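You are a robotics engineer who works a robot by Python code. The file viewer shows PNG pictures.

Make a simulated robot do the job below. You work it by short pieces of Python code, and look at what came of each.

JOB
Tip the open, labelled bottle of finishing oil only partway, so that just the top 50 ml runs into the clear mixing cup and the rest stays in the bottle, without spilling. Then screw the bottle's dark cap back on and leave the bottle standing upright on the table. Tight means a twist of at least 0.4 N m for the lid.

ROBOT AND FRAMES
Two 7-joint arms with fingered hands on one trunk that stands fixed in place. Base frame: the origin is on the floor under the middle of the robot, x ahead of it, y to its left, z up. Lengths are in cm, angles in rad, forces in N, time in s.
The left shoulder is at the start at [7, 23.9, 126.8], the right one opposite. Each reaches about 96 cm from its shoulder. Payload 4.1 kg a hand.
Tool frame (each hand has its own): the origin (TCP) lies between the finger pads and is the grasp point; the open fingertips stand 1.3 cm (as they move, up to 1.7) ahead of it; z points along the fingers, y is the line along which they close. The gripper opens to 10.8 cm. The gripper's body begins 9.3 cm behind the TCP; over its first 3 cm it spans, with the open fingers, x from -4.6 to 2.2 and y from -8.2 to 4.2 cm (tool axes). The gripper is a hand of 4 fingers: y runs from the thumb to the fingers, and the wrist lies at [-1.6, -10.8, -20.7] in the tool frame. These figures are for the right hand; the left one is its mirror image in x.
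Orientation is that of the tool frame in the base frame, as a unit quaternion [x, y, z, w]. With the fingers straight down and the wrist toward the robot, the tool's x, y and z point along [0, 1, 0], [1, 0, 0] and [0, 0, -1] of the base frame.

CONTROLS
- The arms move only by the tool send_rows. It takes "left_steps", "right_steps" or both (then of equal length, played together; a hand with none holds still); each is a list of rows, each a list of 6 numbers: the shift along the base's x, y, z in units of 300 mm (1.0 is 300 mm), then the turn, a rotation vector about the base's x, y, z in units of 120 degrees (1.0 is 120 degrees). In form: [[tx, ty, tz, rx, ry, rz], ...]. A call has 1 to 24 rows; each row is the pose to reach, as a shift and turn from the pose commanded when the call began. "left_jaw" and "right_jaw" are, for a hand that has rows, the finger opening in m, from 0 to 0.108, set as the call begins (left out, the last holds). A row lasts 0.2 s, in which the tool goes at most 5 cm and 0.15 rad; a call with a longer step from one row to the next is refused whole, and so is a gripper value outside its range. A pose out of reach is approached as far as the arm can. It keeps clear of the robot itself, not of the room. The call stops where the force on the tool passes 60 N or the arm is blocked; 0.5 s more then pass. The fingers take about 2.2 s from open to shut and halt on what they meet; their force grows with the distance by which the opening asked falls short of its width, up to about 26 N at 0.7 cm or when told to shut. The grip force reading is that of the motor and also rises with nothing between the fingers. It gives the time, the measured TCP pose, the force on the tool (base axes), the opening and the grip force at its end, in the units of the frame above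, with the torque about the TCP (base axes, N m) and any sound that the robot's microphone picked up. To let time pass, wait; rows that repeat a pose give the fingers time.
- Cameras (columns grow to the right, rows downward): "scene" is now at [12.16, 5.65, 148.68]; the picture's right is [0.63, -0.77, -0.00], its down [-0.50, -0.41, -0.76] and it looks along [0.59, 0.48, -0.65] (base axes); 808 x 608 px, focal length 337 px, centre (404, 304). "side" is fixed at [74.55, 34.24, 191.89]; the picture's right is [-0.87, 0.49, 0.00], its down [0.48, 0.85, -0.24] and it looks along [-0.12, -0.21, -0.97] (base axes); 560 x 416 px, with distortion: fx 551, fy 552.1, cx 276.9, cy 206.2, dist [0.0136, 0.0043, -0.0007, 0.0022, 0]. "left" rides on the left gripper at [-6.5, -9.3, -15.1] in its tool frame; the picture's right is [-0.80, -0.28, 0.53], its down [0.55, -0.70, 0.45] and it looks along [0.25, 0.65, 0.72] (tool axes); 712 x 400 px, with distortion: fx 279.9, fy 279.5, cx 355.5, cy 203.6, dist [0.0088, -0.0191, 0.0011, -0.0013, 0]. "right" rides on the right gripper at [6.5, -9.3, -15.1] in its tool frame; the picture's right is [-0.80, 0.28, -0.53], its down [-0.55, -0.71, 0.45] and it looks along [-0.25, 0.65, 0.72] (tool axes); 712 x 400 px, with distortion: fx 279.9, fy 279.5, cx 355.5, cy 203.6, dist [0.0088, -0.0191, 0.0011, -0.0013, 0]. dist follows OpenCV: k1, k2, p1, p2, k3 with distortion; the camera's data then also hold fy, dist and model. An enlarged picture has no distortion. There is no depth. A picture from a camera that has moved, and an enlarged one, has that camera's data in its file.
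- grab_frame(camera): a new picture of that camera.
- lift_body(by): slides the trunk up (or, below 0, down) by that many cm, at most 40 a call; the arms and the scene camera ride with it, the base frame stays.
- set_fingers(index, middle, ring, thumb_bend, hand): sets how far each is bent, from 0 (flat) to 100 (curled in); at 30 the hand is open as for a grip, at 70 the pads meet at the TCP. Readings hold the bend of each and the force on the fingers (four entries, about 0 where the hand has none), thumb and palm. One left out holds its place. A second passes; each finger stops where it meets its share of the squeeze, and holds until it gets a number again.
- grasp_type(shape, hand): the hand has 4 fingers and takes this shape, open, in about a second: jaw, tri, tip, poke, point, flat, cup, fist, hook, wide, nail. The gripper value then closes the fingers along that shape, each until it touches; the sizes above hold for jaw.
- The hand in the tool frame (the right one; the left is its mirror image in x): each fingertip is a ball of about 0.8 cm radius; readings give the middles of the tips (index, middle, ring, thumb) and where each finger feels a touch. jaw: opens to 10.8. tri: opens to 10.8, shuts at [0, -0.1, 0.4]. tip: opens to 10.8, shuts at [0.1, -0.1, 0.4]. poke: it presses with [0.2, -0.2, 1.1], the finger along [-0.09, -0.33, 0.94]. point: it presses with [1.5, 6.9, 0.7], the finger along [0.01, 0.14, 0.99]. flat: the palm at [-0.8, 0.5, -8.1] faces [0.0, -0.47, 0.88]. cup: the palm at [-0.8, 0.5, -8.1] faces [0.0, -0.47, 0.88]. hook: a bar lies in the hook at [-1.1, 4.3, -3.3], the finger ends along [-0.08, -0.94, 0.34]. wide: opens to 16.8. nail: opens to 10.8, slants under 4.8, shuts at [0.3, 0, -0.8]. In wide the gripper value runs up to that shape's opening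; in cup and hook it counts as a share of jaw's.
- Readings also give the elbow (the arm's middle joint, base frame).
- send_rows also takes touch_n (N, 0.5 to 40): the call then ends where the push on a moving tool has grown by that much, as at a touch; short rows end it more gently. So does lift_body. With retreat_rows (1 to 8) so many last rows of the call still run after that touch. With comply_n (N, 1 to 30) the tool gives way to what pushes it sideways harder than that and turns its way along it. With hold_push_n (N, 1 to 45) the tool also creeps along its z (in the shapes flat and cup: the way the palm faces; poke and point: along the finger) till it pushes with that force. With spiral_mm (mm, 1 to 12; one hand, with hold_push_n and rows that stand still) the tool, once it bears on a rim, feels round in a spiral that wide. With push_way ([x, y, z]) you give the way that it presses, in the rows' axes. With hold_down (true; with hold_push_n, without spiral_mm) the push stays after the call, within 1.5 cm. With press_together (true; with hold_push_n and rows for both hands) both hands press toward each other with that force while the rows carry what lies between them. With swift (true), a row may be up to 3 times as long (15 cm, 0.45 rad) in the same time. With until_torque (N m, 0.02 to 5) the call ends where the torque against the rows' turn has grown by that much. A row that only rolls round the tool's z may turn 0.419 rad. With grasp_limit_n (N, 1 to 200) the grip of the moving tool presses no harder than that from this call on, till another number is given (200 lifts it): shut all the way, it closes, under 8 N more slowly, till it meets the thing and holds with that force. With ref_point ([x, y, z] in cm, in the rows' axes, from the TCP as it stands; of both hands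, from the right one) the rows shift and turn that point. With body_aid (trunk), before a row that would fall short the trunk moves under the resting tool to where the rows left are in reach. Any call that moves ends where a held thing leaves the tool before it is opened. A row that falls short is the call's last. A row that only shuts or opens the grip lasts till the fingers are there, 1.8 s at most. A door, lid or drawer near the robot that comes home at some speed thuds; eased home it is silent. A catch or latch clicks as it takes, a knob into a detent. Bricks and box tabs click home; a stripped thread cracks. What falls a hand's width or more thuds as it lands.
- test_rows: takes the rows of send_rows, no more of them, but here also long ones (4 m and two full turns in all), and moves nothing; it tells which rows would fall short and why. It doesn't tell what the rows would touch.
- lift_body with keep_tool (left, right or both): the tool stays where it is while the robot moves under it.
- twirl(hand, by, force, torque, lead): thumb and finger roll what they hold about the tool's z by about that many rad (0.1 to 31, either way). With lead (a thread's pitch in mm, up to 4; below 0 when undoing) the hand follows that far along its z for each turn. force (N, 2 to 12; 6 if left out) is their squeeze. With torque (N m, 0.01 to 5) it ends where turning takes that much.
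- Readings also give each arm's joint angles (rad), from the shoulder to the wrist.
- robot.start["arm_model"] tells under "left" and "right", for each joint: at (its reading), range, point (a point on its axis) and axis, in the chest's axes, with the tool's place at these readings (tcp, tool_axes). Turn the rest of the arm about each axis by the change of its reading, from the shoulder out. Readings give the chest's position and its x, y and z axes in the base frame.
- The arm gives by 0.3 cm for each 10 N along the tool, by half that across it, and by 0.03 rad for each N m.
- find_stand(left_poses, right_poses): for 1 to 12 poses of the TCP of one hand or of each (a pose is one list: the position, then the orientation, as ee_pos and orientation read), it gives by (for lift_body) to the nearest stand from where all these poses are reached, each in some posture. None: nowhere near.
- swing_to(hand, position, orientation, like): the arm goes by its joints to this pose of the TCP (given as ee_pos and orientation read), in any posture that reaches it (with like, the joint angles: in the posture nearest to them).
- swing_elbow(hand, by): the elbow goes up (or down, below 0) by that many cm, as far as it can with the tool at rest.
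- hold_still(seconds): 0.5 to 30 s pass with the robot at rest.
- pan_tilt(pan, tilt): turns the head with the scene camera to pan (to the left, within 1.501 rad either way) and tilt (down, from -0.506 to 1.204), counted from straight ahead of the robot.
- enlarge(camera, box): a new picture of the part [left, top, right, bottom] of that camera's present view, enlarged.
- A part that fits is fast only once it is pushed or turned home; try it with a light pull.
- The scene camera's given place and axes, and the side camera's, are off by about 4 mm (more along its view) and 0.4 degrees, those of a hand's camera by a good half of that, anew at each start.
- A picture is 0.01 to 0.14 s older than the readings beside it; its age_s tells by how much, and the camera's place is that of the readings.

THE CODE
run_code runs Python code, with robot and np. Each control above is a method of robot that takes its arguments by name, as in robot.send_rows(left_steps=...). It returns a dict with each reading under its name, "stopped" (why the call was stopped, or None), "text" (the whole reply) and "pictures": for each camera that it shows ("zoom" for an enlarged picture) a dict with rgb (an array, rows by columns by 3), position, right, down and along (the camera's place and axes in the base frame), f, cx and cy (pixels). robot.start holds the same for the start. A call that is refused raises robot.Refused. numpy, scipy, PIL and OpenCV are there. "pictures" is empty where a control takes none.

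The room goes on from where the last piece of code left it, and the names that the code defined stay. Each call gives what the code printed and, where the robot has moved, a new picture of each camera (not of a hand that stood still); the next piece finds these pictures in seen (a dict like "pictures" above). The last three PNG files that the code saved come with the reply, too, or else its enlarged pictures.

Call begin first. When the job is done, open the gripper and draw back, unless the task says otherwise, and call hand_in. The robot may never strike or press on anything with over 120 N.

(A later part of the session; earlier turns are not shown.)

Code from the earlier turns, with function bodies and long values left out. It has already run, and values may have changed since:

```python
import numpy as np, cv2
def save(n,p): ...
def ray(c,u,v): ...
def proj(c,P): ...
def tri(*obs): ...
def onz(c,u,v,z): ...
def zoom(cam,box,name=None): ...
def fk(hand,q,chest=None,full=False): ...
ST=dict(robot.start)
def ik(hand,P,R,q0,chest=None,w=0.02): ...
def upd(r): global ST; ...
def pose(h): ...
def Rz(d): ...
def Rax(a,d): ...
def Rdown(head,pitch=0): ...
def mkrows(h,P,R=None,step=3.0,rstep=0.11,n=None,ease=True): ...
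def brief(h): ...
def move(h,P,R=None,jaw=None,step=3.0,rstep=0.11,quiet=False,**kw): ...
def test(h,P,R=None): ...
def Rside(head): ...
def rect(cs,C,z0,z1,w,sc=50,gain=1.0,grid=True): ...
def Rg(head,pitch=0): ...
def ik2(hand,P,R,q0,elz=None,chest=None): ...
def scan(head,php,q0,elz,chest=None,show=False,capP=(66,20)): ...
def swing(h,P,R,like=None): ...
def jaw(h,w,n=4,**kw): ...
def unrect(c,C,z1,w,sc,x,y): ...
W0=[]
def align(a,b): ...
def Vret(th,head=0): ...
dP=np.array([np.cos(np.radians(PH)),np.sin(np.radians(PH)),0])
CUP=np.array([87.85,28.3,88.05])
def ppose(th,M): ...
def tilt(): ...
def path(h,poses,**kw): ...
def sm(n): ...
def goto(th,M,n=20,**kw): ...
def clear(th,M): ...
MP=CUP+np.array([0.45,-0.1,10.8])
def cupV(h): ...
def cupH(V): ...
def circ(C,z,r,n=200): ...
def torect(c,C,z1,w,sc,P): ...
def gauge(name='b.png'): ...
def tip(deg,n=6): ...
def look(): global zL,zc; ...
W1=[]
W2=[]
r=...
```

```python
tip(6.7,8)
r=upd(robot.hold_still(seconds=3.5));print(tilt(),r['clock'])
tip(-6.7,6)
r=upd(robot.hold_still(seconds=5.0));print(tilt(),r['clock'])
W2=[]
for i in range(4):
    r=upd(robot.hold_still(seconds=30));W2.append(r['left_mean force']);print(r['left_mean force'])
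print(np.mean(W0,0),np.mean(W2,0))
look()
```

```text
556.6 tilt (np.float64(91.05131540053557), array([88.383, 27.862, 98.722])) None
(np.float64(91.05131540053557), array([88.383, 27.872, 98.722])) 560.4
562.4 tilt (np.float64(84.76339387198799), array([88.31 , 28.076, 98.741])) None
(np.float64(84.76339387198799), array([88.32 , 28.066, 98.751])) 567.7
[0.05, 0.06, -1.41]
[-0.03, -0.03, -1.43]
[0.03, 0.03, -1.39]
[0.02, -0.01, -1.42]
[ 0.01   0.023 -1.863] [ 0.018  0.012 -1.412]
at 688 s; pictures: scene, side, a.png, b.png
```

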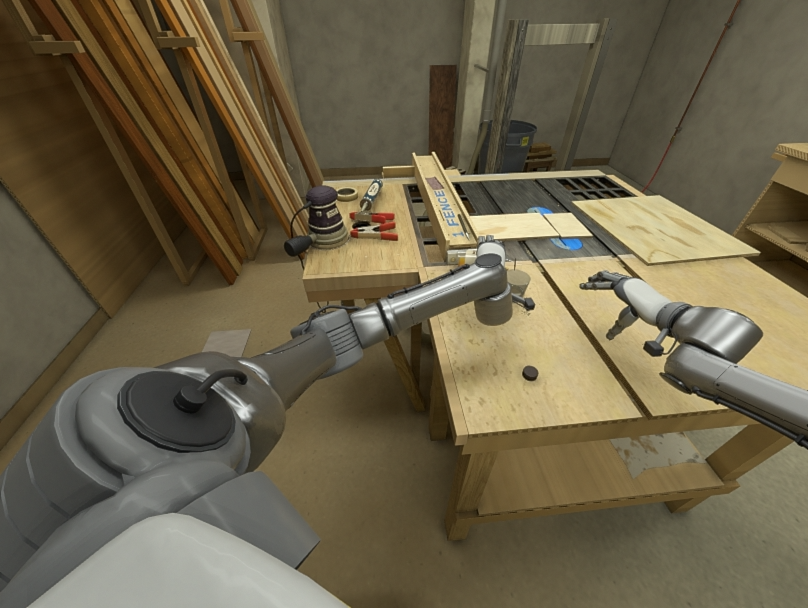

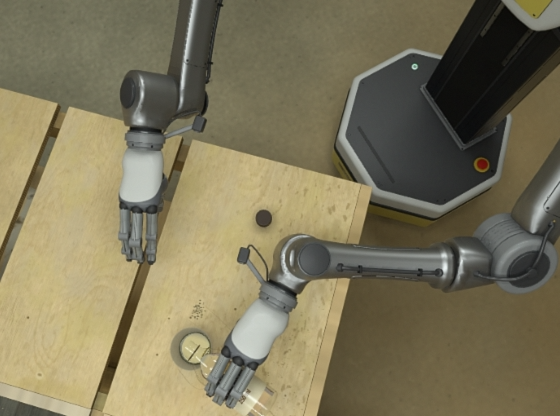

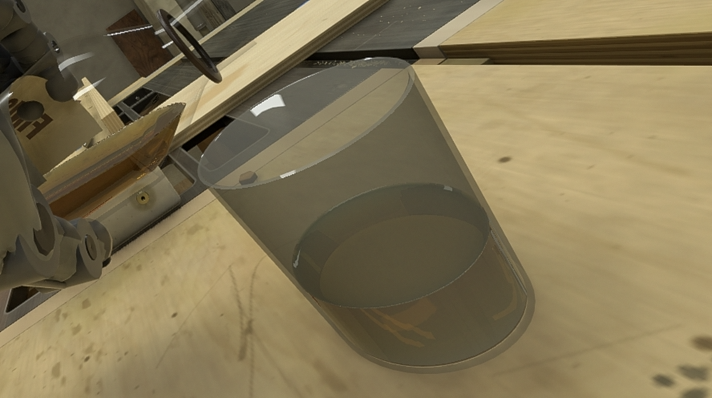

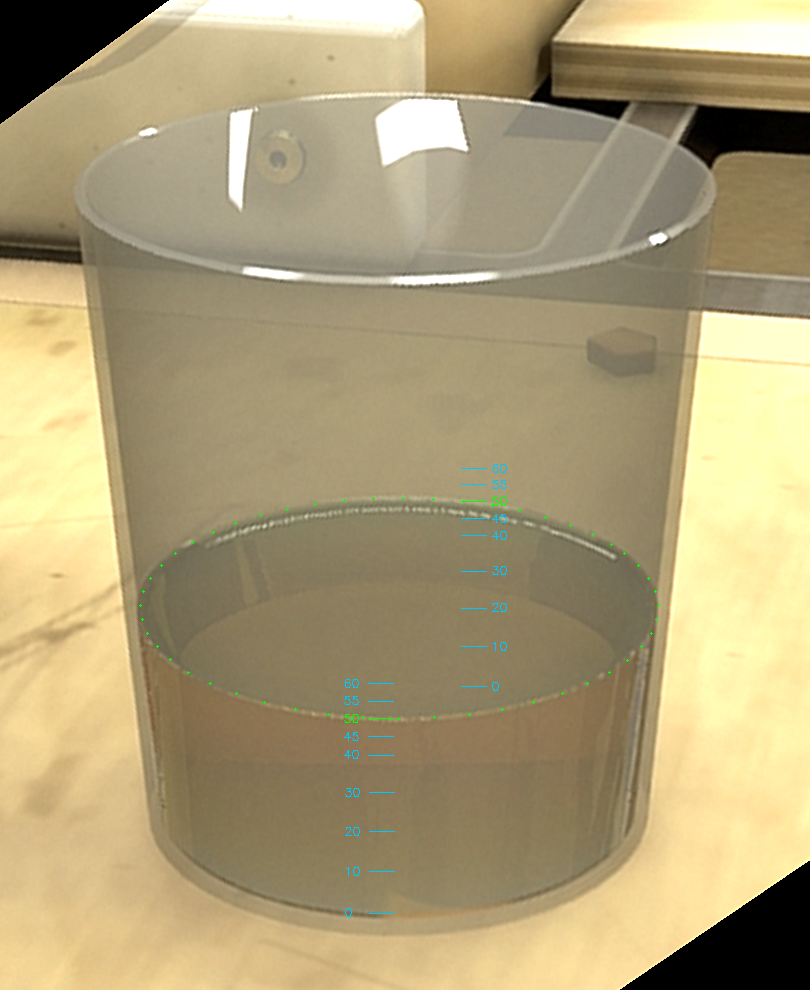

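```python
goto(70,MP-0.3*dP+[0,0,2.8],12)
goto(45,CUP-1.0*dP+[0,0,18.5],16)
r=upd(robot.hold_still(seconds=2))
goto(0,CUP-8*dP+[0,0,25.5],24)
goto(0,[75,29,113.5],16)
goto(0,[72.8,25.4,106.0],14)
r=upd(robot.hold_still(seconds=3))
g=robot.grab_frame(camera='right')['pictures']['right'];save('c.png',g)
```

```text
left t 690.6 p [85.45 35.77 98.91] F [-0.6, -0.7, -0.9] T [-0.05, -0.03, 0.0] open 5.08 grip 18.0 stopped None
tilt (np.float64(69.94334817291349), array([ 88.181,  28.451, 101.79 ])) [0.672, 0.599, -0.422, 1.447, 2.632, 1.068, -1.679] [10.1, 5.7, 2.5, 0.1, 18.0, 0.1]
left t 694.3 p [ 85.4   34.77 100.64] F [-0.3, 0.4, -2.1] T [-0.02, -0.02, 0.01] open 5.08 grip 18.3 stopped None
tilt (np.float64(44.94825584124497), array([ 87.34 ,  29.227, 106.542])) [0.611, 0.548, -0.269, 1.494, 2.681, 0.993, -1.415] [10.1, 5.8, 2.5, 0.0, 18.0, 0.0]
left t 701.6 p [ 85.07  35.75 105.27] F [-0.4, -0.2, -1.8] T [-0.02, -0.02, 0.0] open 5.07 grip 18.0 stopped None
tilt (np.float64(0.32019544462251115), array([ 84.573,  35.509, 113.577])) [0.524, 0.452, 0.003, 1.543, 2.834, 0.799, -0.988] [10.4, 6.0, 2.6, 0.1, 17.6, 0.0]
left t 705.3 p [ 75.53  29.29 105.06] F [0.9, -0.5, -1.3] T [0.04, 0.02, -0.01] open 5.05 grip 18.2 stopped None
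tilt (np.float64(0.2500095151598434), array([ 75.004,  29.113, 113.367])) [0.337, 0.361, -0.045, 1.927, 2.747, 1.005, -1.004] [10.7, 6.1, 2.8, 0.1, 18.2, 0.0]
left t 708.6 p [73.31 25.35 97.62] F [-0.3, -0.2, -2.0] T [0.03, 0.02, 0.03] open 5.05 grip 17.7 stopped None
tilt (np.float64(0.2500095151598434), array([ 72.784,  25.173, 105.927])) [0.232, 0.257, -0.126, 1.89, 2.545, 0.906, -0.887] [10.7, 6.1, 2.8, 0.0, 18.2, 0.0]
at 712 s; pictures: scene, left, side, c.png
```

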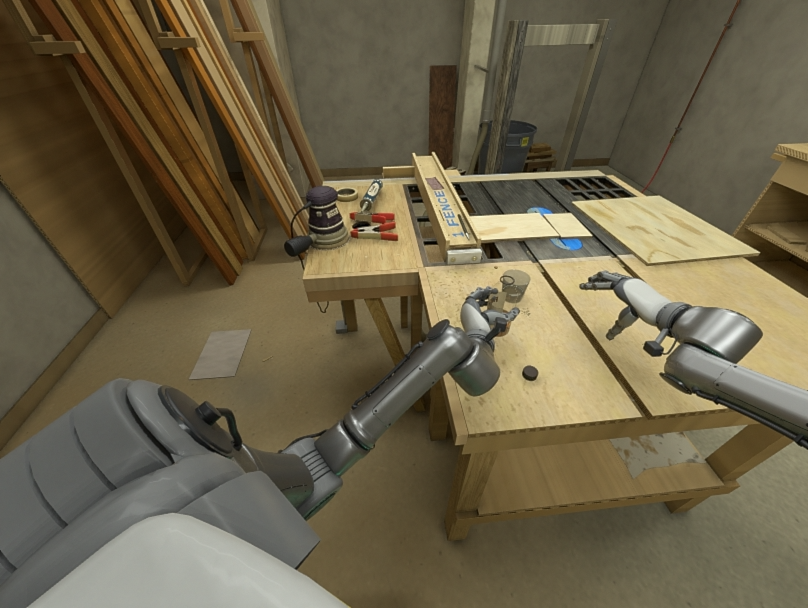

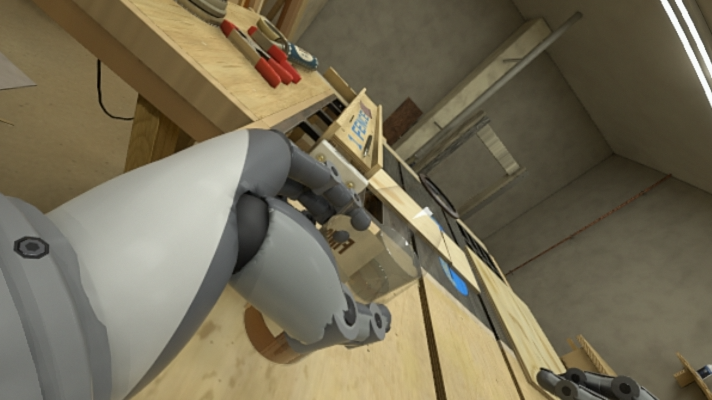

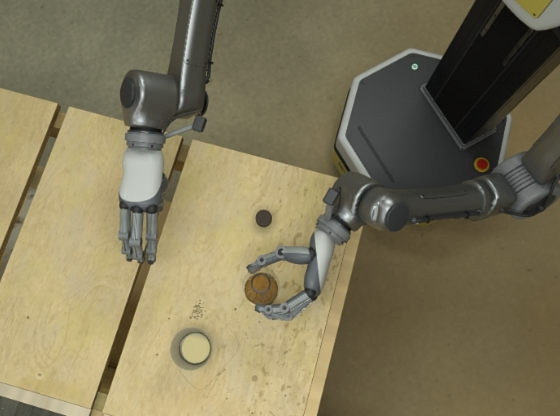

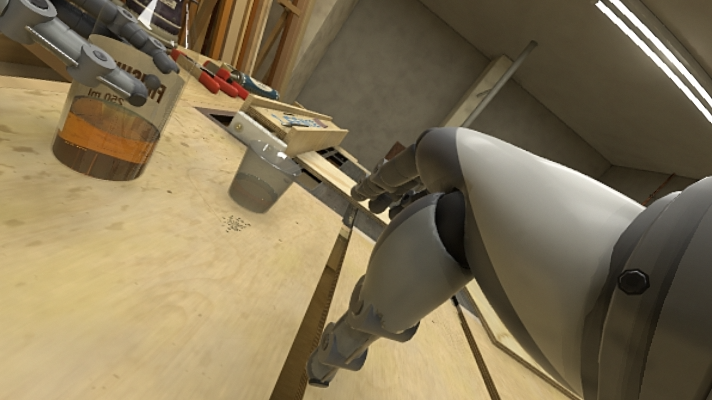

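```python
print(ST['left_elbow'])
r=upd(robot.swing_elbow(hand='left',by=10));print(ST['left_elbow'],ST['left_joint angles'],tilt())
r=upd(robot.hold_still(seconds=3))
zl=zoom('right',[40,85,180,190]);zl2=zoom('right',[50,20,200,125])
Bc=np.array([72.8,25.2])
save('a.png',rect([zl2,zl],Bc,86,97,4,100,1.5));print(zl['position'])
zl1=zoom('left',[330,140,510,290]);zl3=zoom('left',[220,270,380,390])
save('b.png',rect([zl3,zl1],Bc,85,108,5,45,1.6))
```

```text
[19.28, 32.82, 91.54]
[26.51, 45.24, 101.19] [0.469, 0.682, -0.628, 1.89, 2.625, 1.276, -0.367] (np.float64(0.3494307448517916), array([ 72.773,  25.196, 105.966]))
[ 69.76  -1.56 105.15]
at 716 s; pictures: scene, side, a.png, b.png
```

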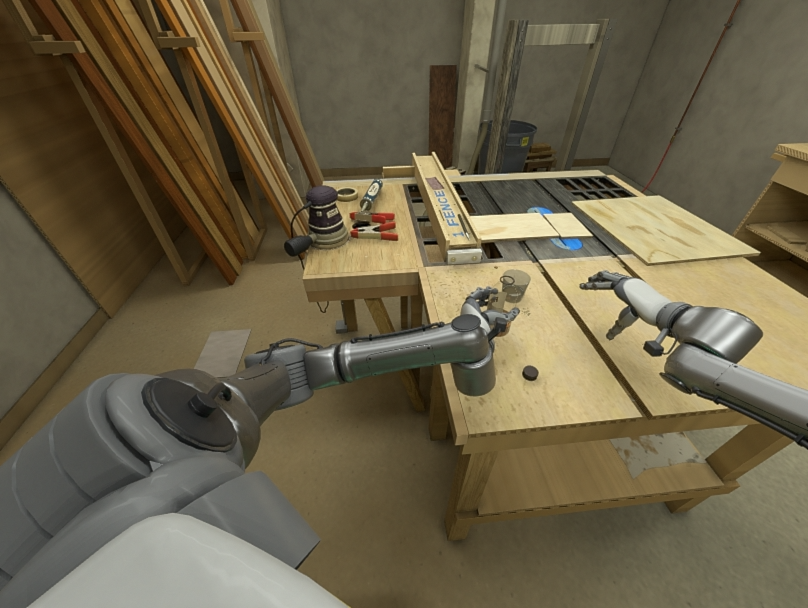

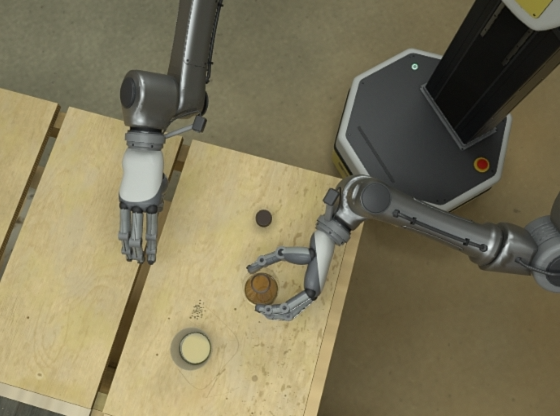

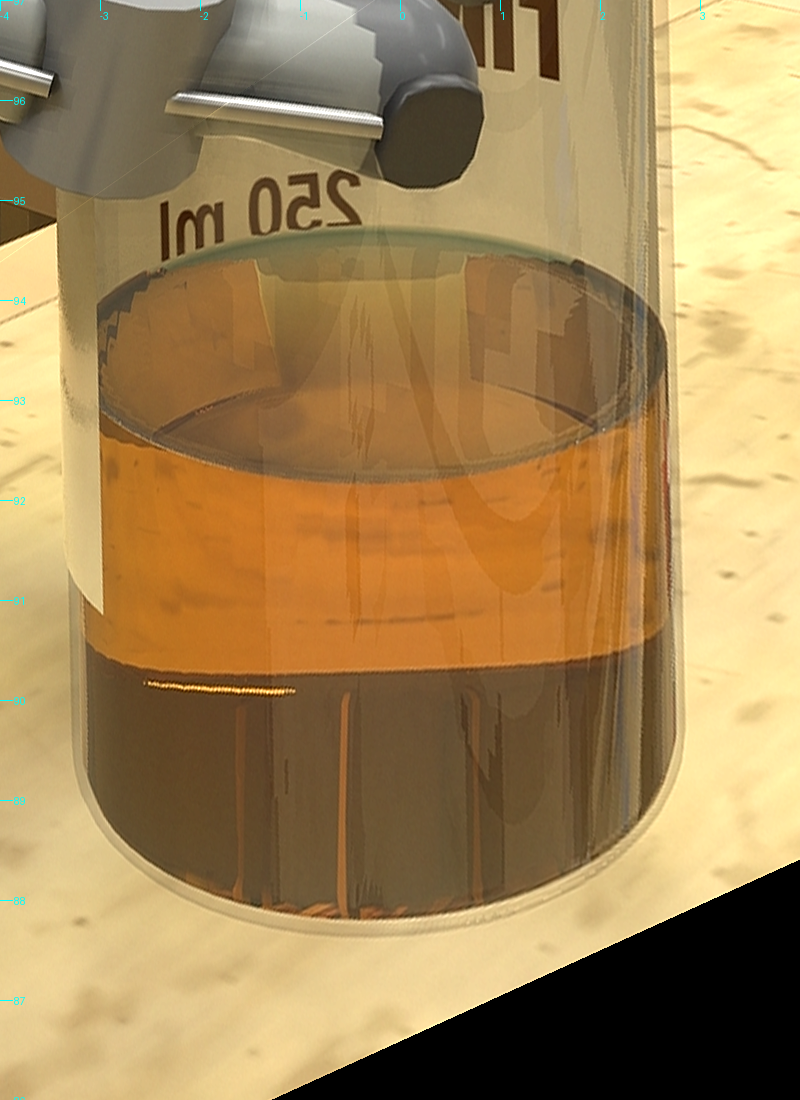

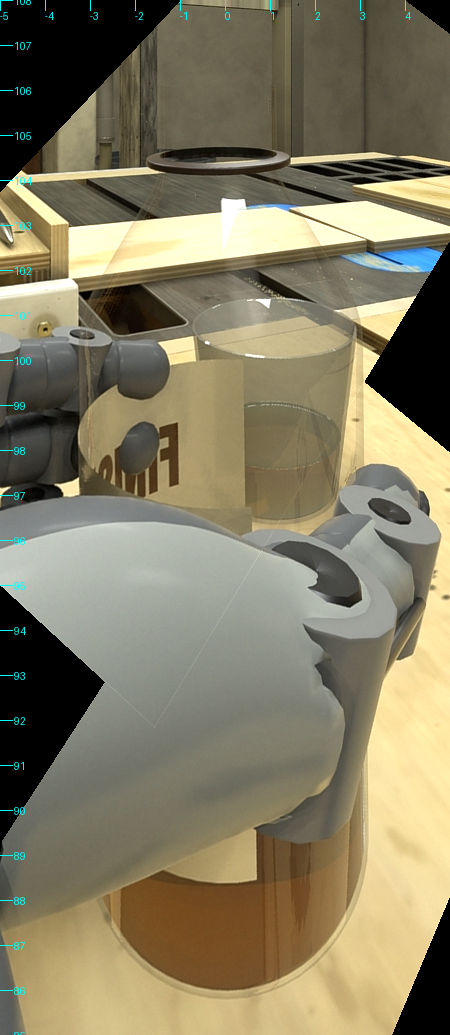

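```python
goto(0,[75,29,113.5],14)
goto(0,CUP-8*dP+[0,0,25.5],16)
goto(50,CUP-1.0*dP+[0,0,17.5],24)
goto(70,MP-0.3*dP+[0,0,2.8],14)
goto(85,MP+[0,0,0.1],18)
r=upd(robot.hold_still(seconds=2));print(ST['left_elbow'])
look()
```

```text
left t 719.2 p [ 75.48  29.28 105.32] F [0.5, -0.4, -1.2] T [-0.01, -0.02, 0.01] open 5.05 grip 17.8 stopped None
tilt (np.float64(0.2836987737002192), array([ 74.922,  29.034, 113.623])) [0.55, 0.805, -0.536, 1.93, 2.82, 1.276, -0.461] [10.2, 5.9, 2.8, 0.0, 17.5, 0.0]
left t 722.9 p [ 85.01  35.76 105.23] F [0.6, -0.5, -1.5] T [0.02, 0.0, 0.03] open 5.05 grip 17.8 stopped None
tilt (np.float64(0.3849330056701316), array([ 84.529,  35.564, 113.539])) [0.611, 0.705, -0.346, 1.545, 2.868, 0.934, -0.609] [10.2, 6.1, 2.9, 0.0, 17.4, 0.0]
left t 728.2 p [ 85.14  35.35 100.15] F [-0.4, 1.0, -1.4] T [-0.03, -0.02, -0.01] open 5.05 grip 18.2 stopped None
tilt (np.float64(49.723596550710006), array([ 87.253,  29.371, 105.545])) [0.763, 0.763, -0.656, 1.48, 2.803, 1.131, -1.178] [10.0, 5.7, 2.6, 0.0, 17.7, 0.1]
left t 731.5 p [85.53 35.78 98.82] F [-0.1, 0.0, -0.6] T [-0.06, -0.03, -0.01] open 5.05 grip 18.5 stopped None
tilt (np.float64(70.0203337200341), array([ 88.319,  28.479, 101.69 ])) [0.805, 0.731, -0.716, 1.424, 2.749, 1.18, -1.47] [9.9, 5.5, 2.4, 0.1, 17.5, 0.1]
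left t 735.6 p [85.32 35.93 98.16] F [0.2, 0.0, -1.7] T [-0.01, -0.03, 0.02] open 5.04 grip 17.6 stopped None
tilt (np.float64(85.14937854123171), array([88.241, 28.168, 98.895])) [0.819, 0.712, -0.747, 1.405, 2.702, 1.204, -1.693] [10.3, 6.0, 2.6, 0.1, 18.6, 0.0]
[36.66, 43.29, 109.49]
at 738 s; pictures: scene, left, side, a.png, b.png
```

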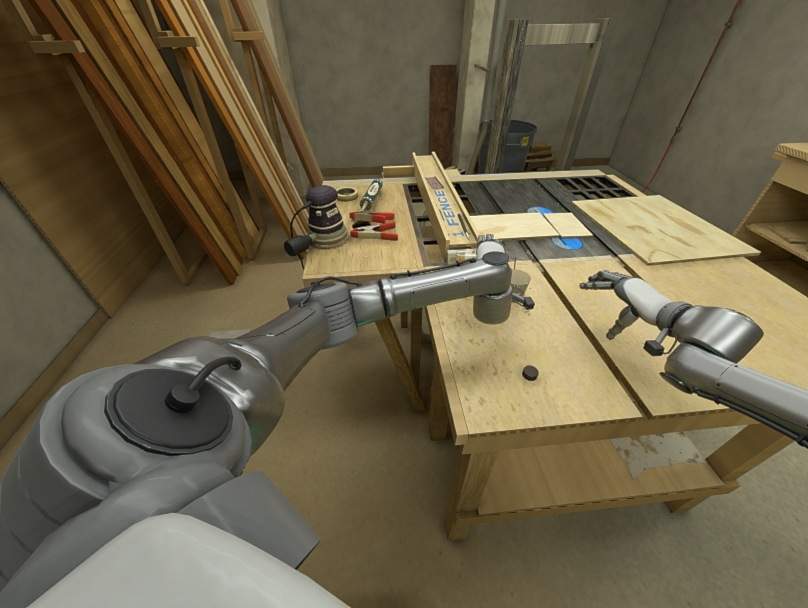

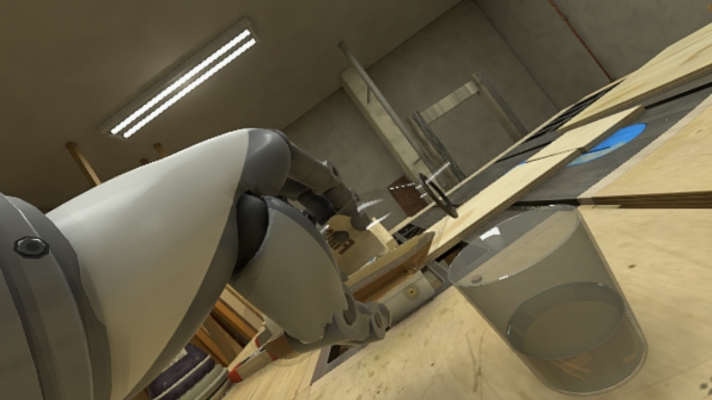

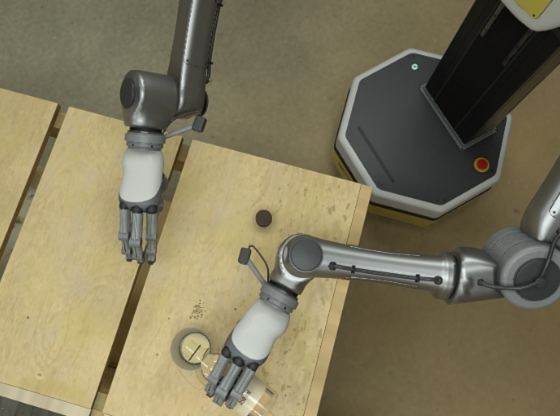

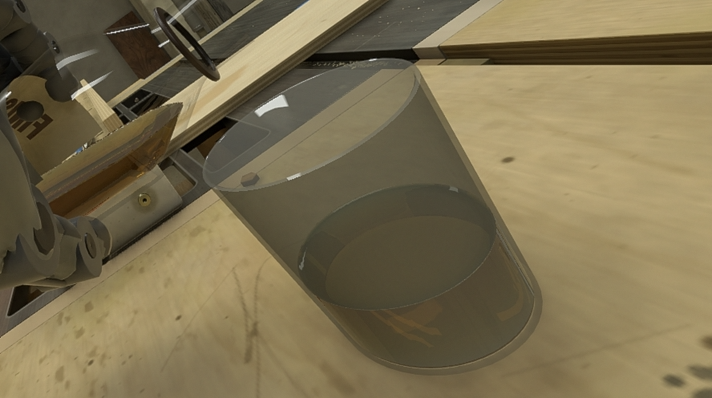

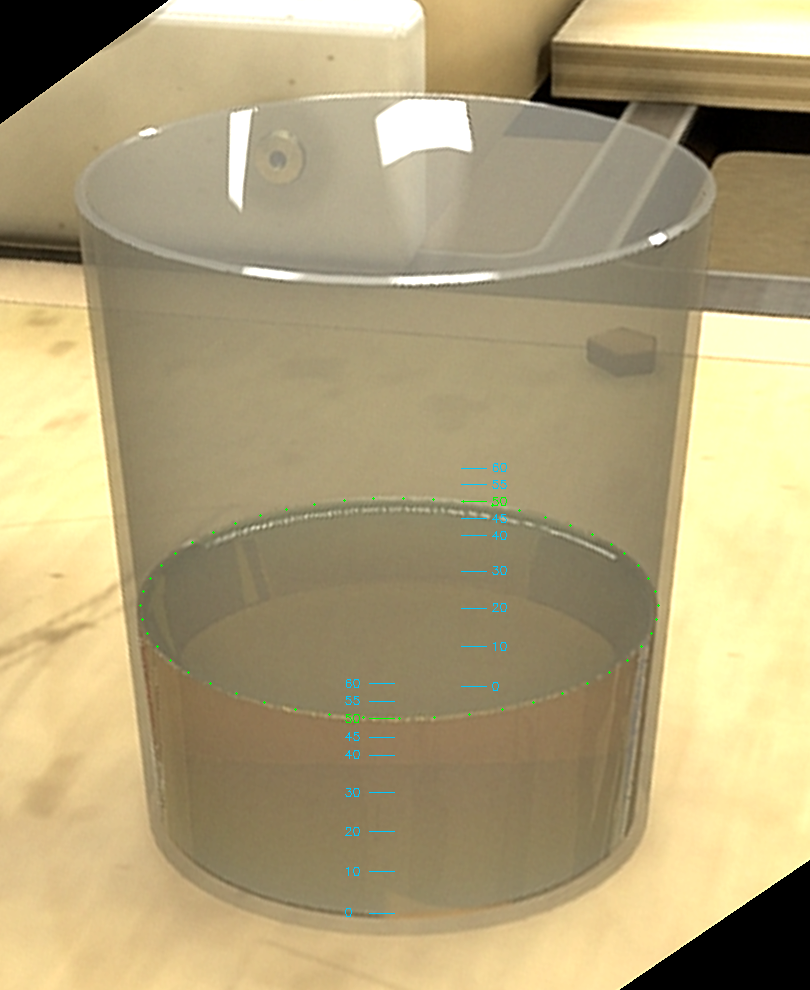

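```python
tip(6.2,8)
th=tilt()[0]
r=upd(robot.hold_still(seconds=3.5 if th<91.5 else 1.5));print(tilt(),r['clock'])
tip(-6.2,6)
r=upd(robot.hold_still(seconds=6.0));print(tilt(),r['clock'])
look()
```

```text
740.0 tilt (np.float64(91.3300187551805), array([88.282, 28.011, 98.845])) None
(np.float64(91.3300187551805), array([88.282, 28.011, 98.855])) 743.8
745.5 tilt (np.float64(85.31780537832049), array([88.155, 28.091, 98.872])) None
(np.float64(85.31780537832049), array([88.165, 28.111, 98.902])) 751.8
at 752 s; pictures: scene, side, a.png, b.png
```

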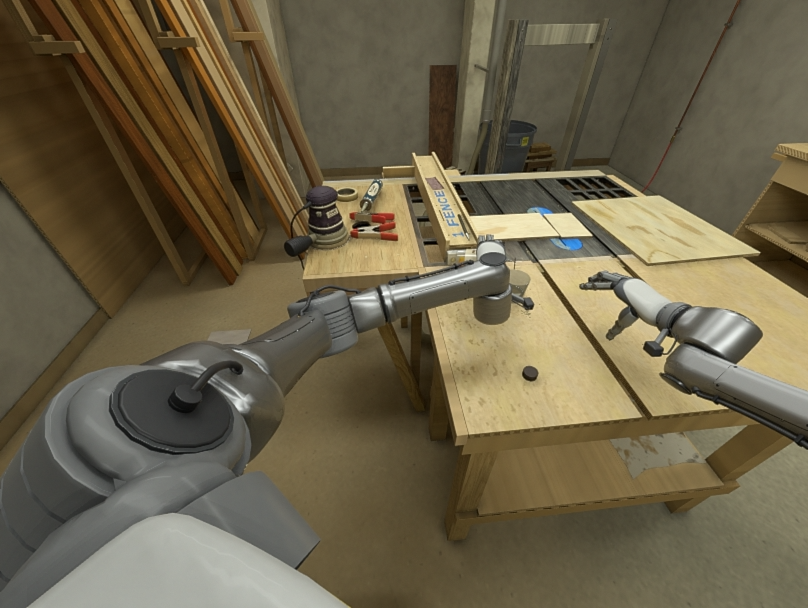

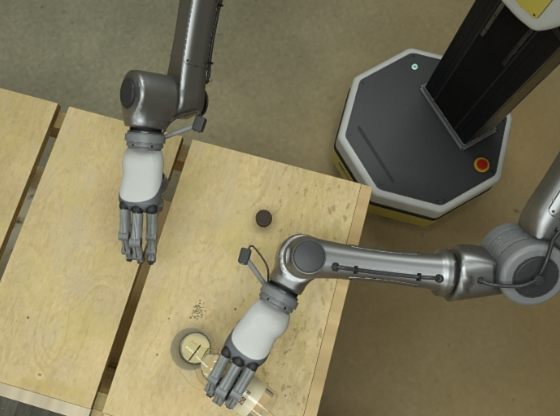

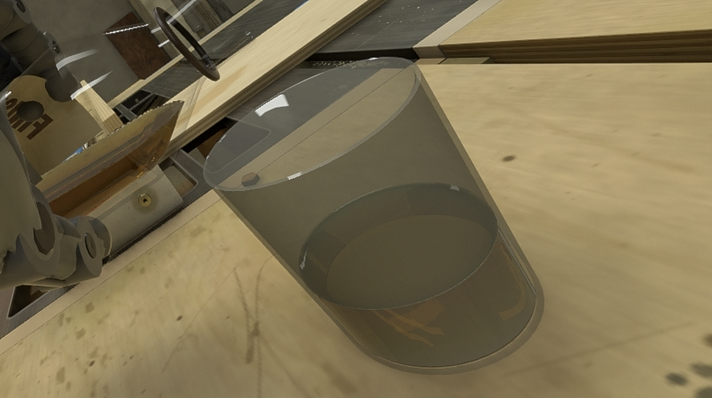

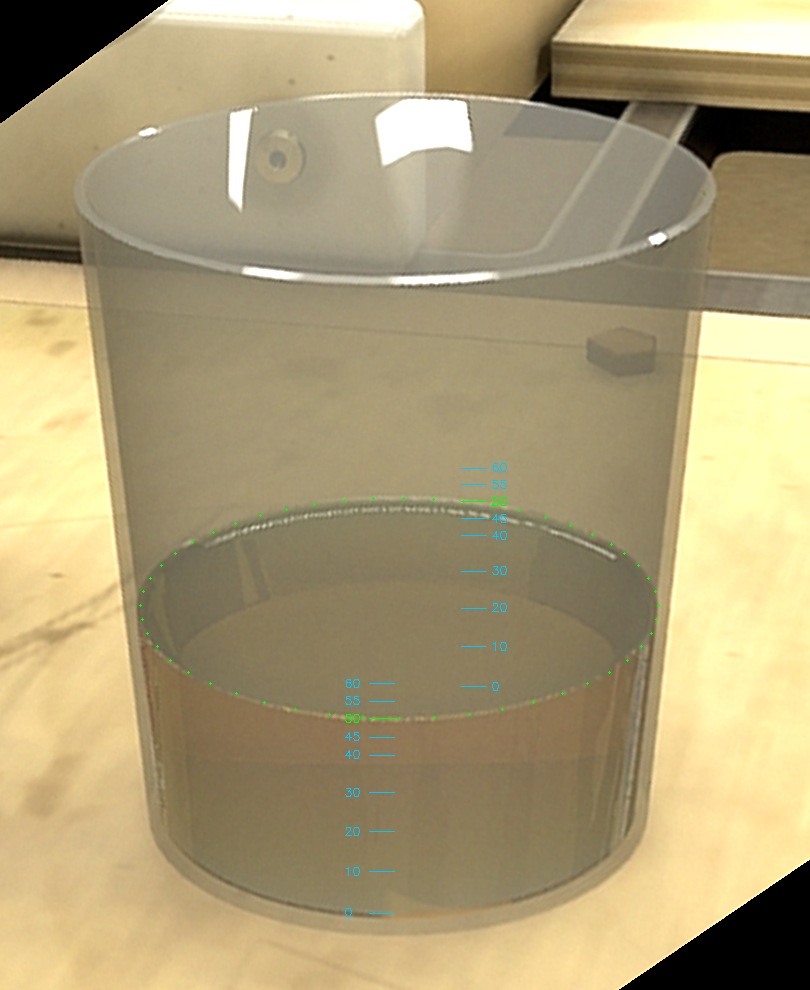

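```python
def pulse(deg,hold):
    tip(deg,8)
    r=upd(robot.hold_still(seconds=hold));print(tilt(),r['clock'])
    zoom('left',[380,170,680,400],'c.png')
    tip(-deg,6)
    r=upd(robot.hold_still(seconds=6.0));print(tilt(),r['clock'])
    look()
pulse(6.8,3.0)
```

```text
753.9 tilt (np.float64(91.85764916957855), array([88.09 , 27.897, 98.836])) None
(np.float64(91.85764916957855), array([88.1  , 27.897, 98.836])) 757.2
758.9 tilt (np.float64(85.35557439174124), array([88.343, 28.096, 98.907])) None
(np.float64(85.35557439174124), array([88.343, 28.106, 98.917])) 765.2
at 765 s; pictures: scene, side, c.png, a.png, b.png
```

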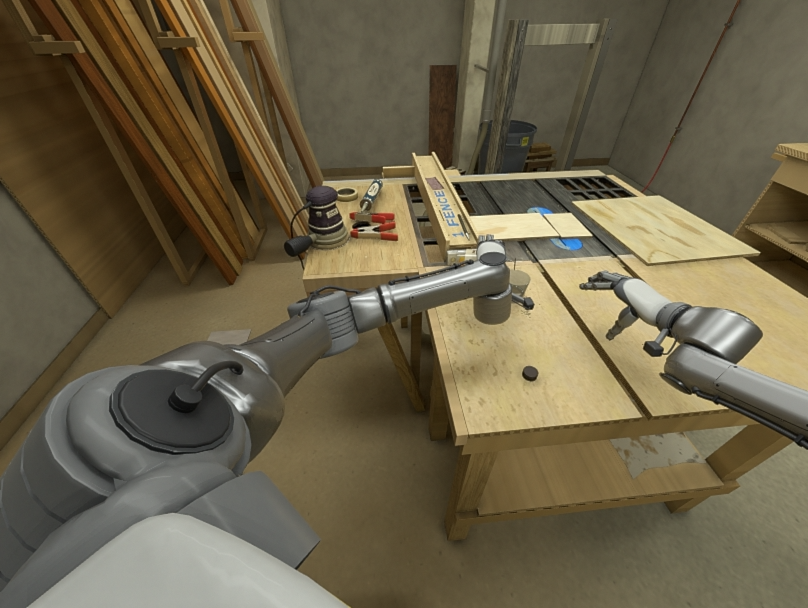

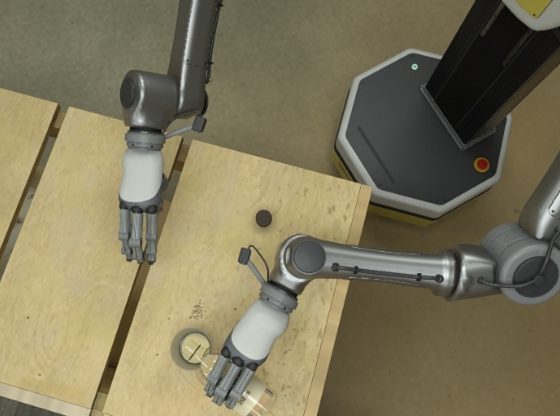

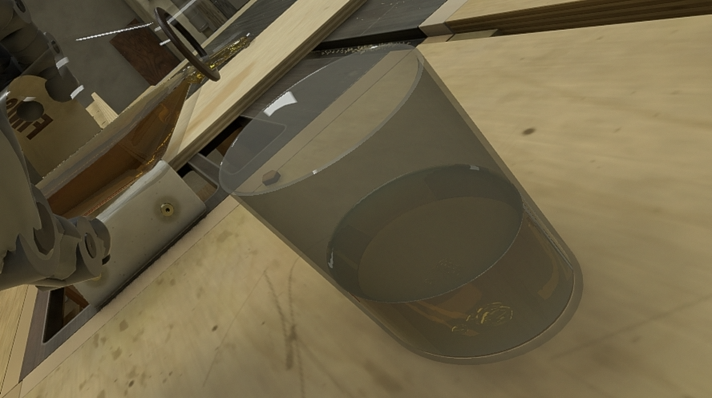

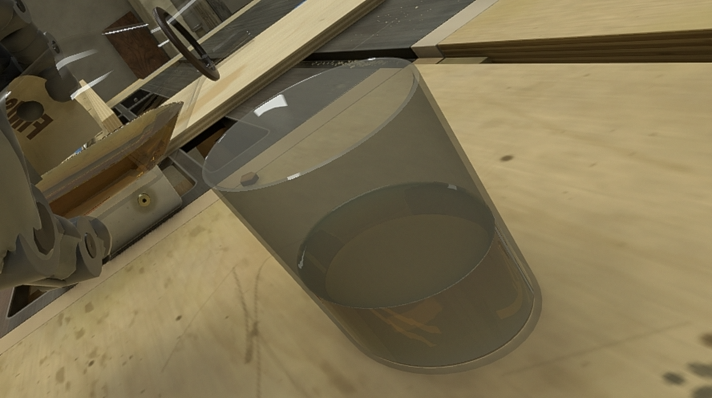

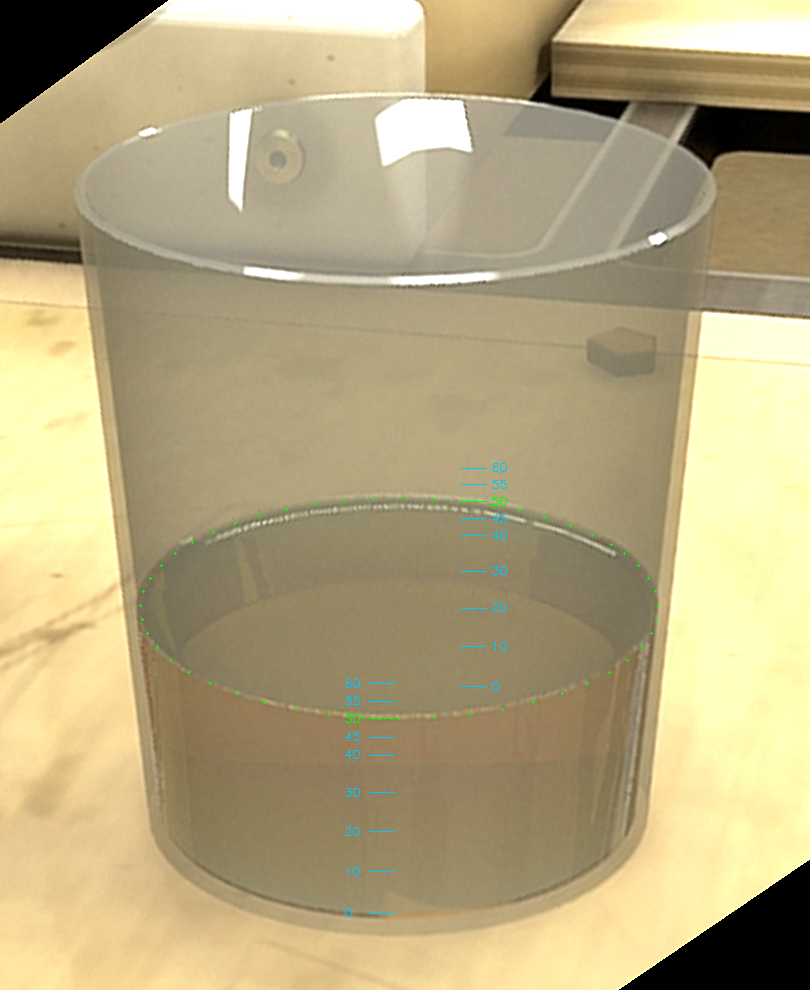

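```python
pulse(7.1,3.0)
```

```text
767.3 tilt (np.float64(92.32504253054357), array([88.34 , 27.975, 98.761])) None
(np.float64(92.18119712939783), array([88.331, 27.981, 98.772])) 770.6
773.3 tilt (np.float64(85.04368424096391), array([88.241, 28.201, 98.86 ])) None
(np.float64(85.18268298579123), array([88.233, 28.198, 98.852])) 779.6
at 780 s; pictures: scene, side, c.png, a.png, b.png
```

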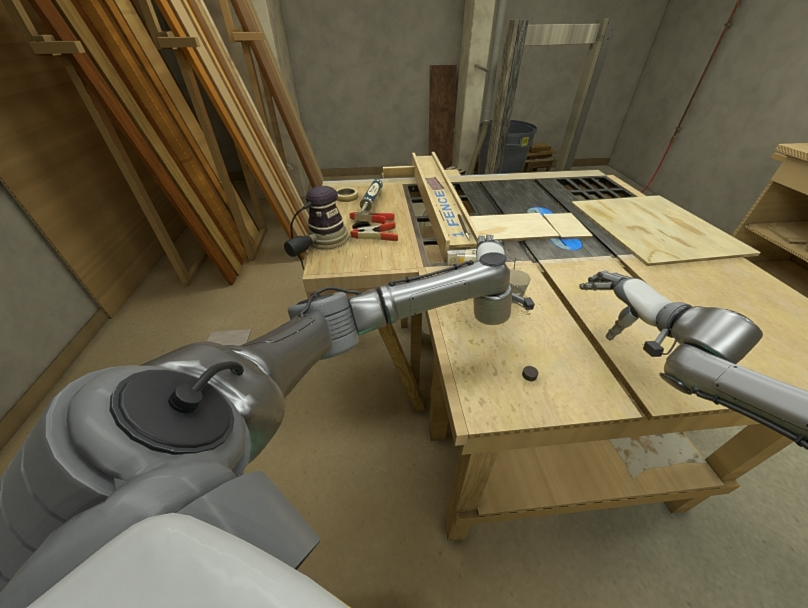

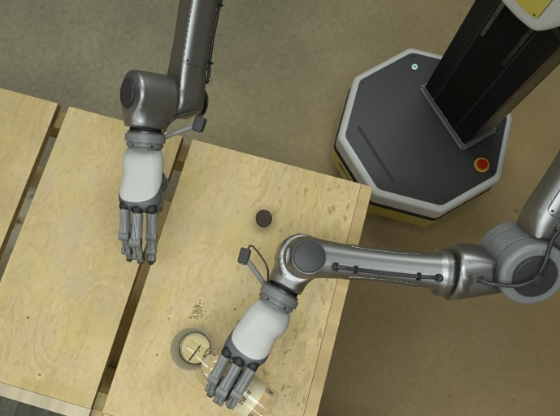

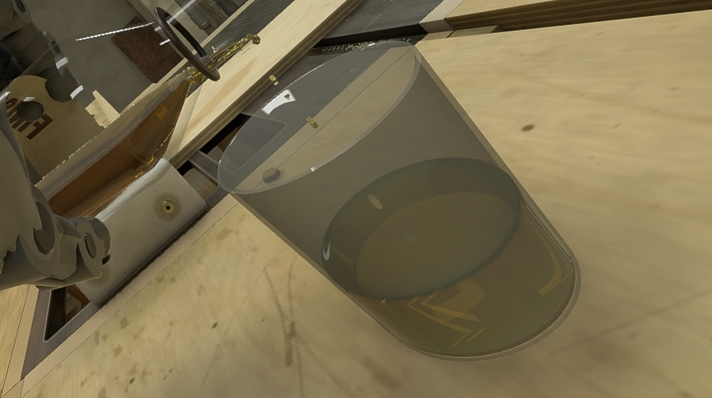

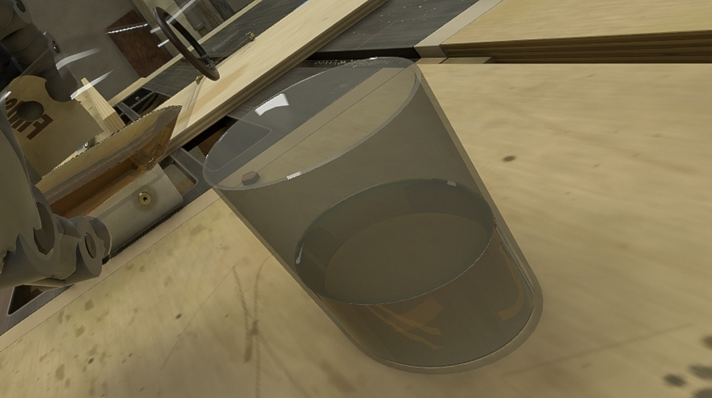

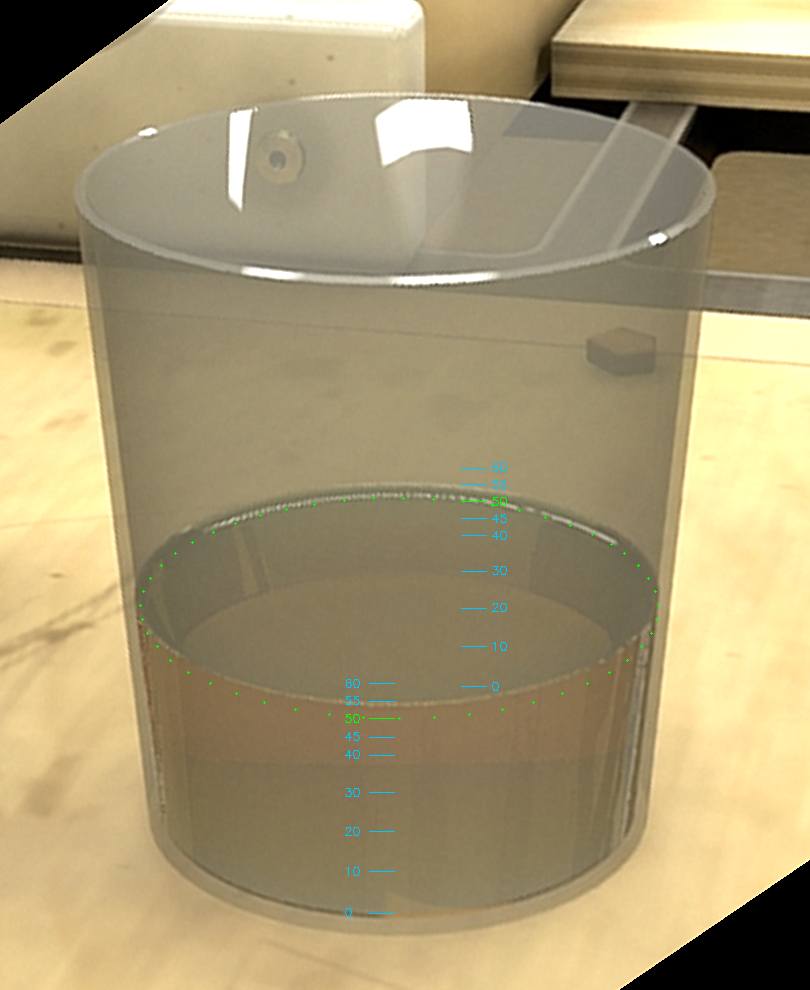

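```python
r=upd(robot.hold_still(seconds=10))
goto(70,MP-0.3*dP+[0,0,2.8],14)
r=upd(robot.hold_still(seconds=3))
goto(45,CUP-1.0*dP+[0,0,18.5],16)
r=upd(robot.hold_still(seconds=3))
goto(0,CUP-8*dP+[0,0,25.5],24)
goto(0,[75,31,113.5],16)
print(ST['left_elbow'])
if ST['left_elbow'][2]<99: r=upd(robot.swing_elbow(hand='left',by=102-ST['left_elbow'][2]))
goto(0,[73,31,107.5],12);print(ST['left_elbow'])
W3=[]
for i in range(4):
    r=upd(robot.hold_still(seconds=30));W3.append(r['left_mean force'])
print(W3,np.mean(W0,0),np.mean(W3,0))
zc=gauge()
zoom('side',[140,290,290,400],'a.png');
```

```text
left t 792.9 p [85.42 35.8  98.74] F [0.2, -0.2, -1.3] T [-0.03, -0.02, 0.05] open 5.02 grip 17.9 stopped None
tilt (np.float64(70.23659557170885), array([ 88.173,  28.474, 101.58 ])) [0.731, 0.668, -0.565, 1.436, 2.683, 1.127, -1.576] [10.2, 5.7, 2.8, 0.0, 18.3, 0.1]
left t 799.6 p [ 85.48  34.73 100.51] F [-0.2, -0.1, -0.9] T [-0.04, -0.02, 0.03] open 5.02 grip 17.9 stopped None
tilt (np.float64(45.11394897222856), array([ 87.46 ,  29.185, 106.396])) [0.66, 0.63, -0.405, 1.487, 2.726, 1.052, -1.306] [10.3, 5.8, 2.6, 0.0, 18.3, 0.1]
left t 807.9 p [ 85.    35.81 105.32] F [0.3, 0.7, -1.4] T [-0.02, 0.0, 0.03] open 5.01 grip 18.3 stopped None
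tilt (np.float64(0.22164629742190003), array([ 84.444,  35.574, 113.624])) [0.546, 0.552, -0.126, 1.545, 2.833, 0.85, -0.829] [10.5, 5.9, 2.9, 0.0, 17.7, 0.1]
left t 811.6 p [ 75.48  31.21 105.24] F [-0.9, -0.3, -1.2] T [0.01, -0.03, 0.03] open 4.98 grip 17.9 stopped None
tilt (np.float64(0.1415876875449482), array([ 74.924,  30.997, 113.544])) [0.36, 0.529, -0.141, 1.918, 2.796, 1.047, -0.852] [10.3, 6.1, 2.8, 0.0, 17.8, 0.1]
[23.47, 41.8, 97.02]
left t 815.5 p [73.58 31.26 99.25] F [0.5, -0.1, -1.9] T [0.02, -0.01, 0.01] open 4.99 grip 17.7 stopped None
tilt (np.float64(0.17723047138440778), array([ 73.059,  31.029, 107.556])) [0.337, 0.665, -0.365, 1.899, 2.693, 1.084, -0.553] [10.3, 5.9, 2.9, 0.0, 17.4, 0.0]
[22.28, 45.64, 98.85]
[[0.02, -0.02, -1.37], [0.02, -0.02, -1.42], [0.0, -0.03, -1.39], [0.03, 0.06, -1.42]] [ 0.01   0.023 -1.863] [ 0.018 -0.003 -1.4  ]
at 935 s; pictures: scene, left, side, b.png, a.png
```

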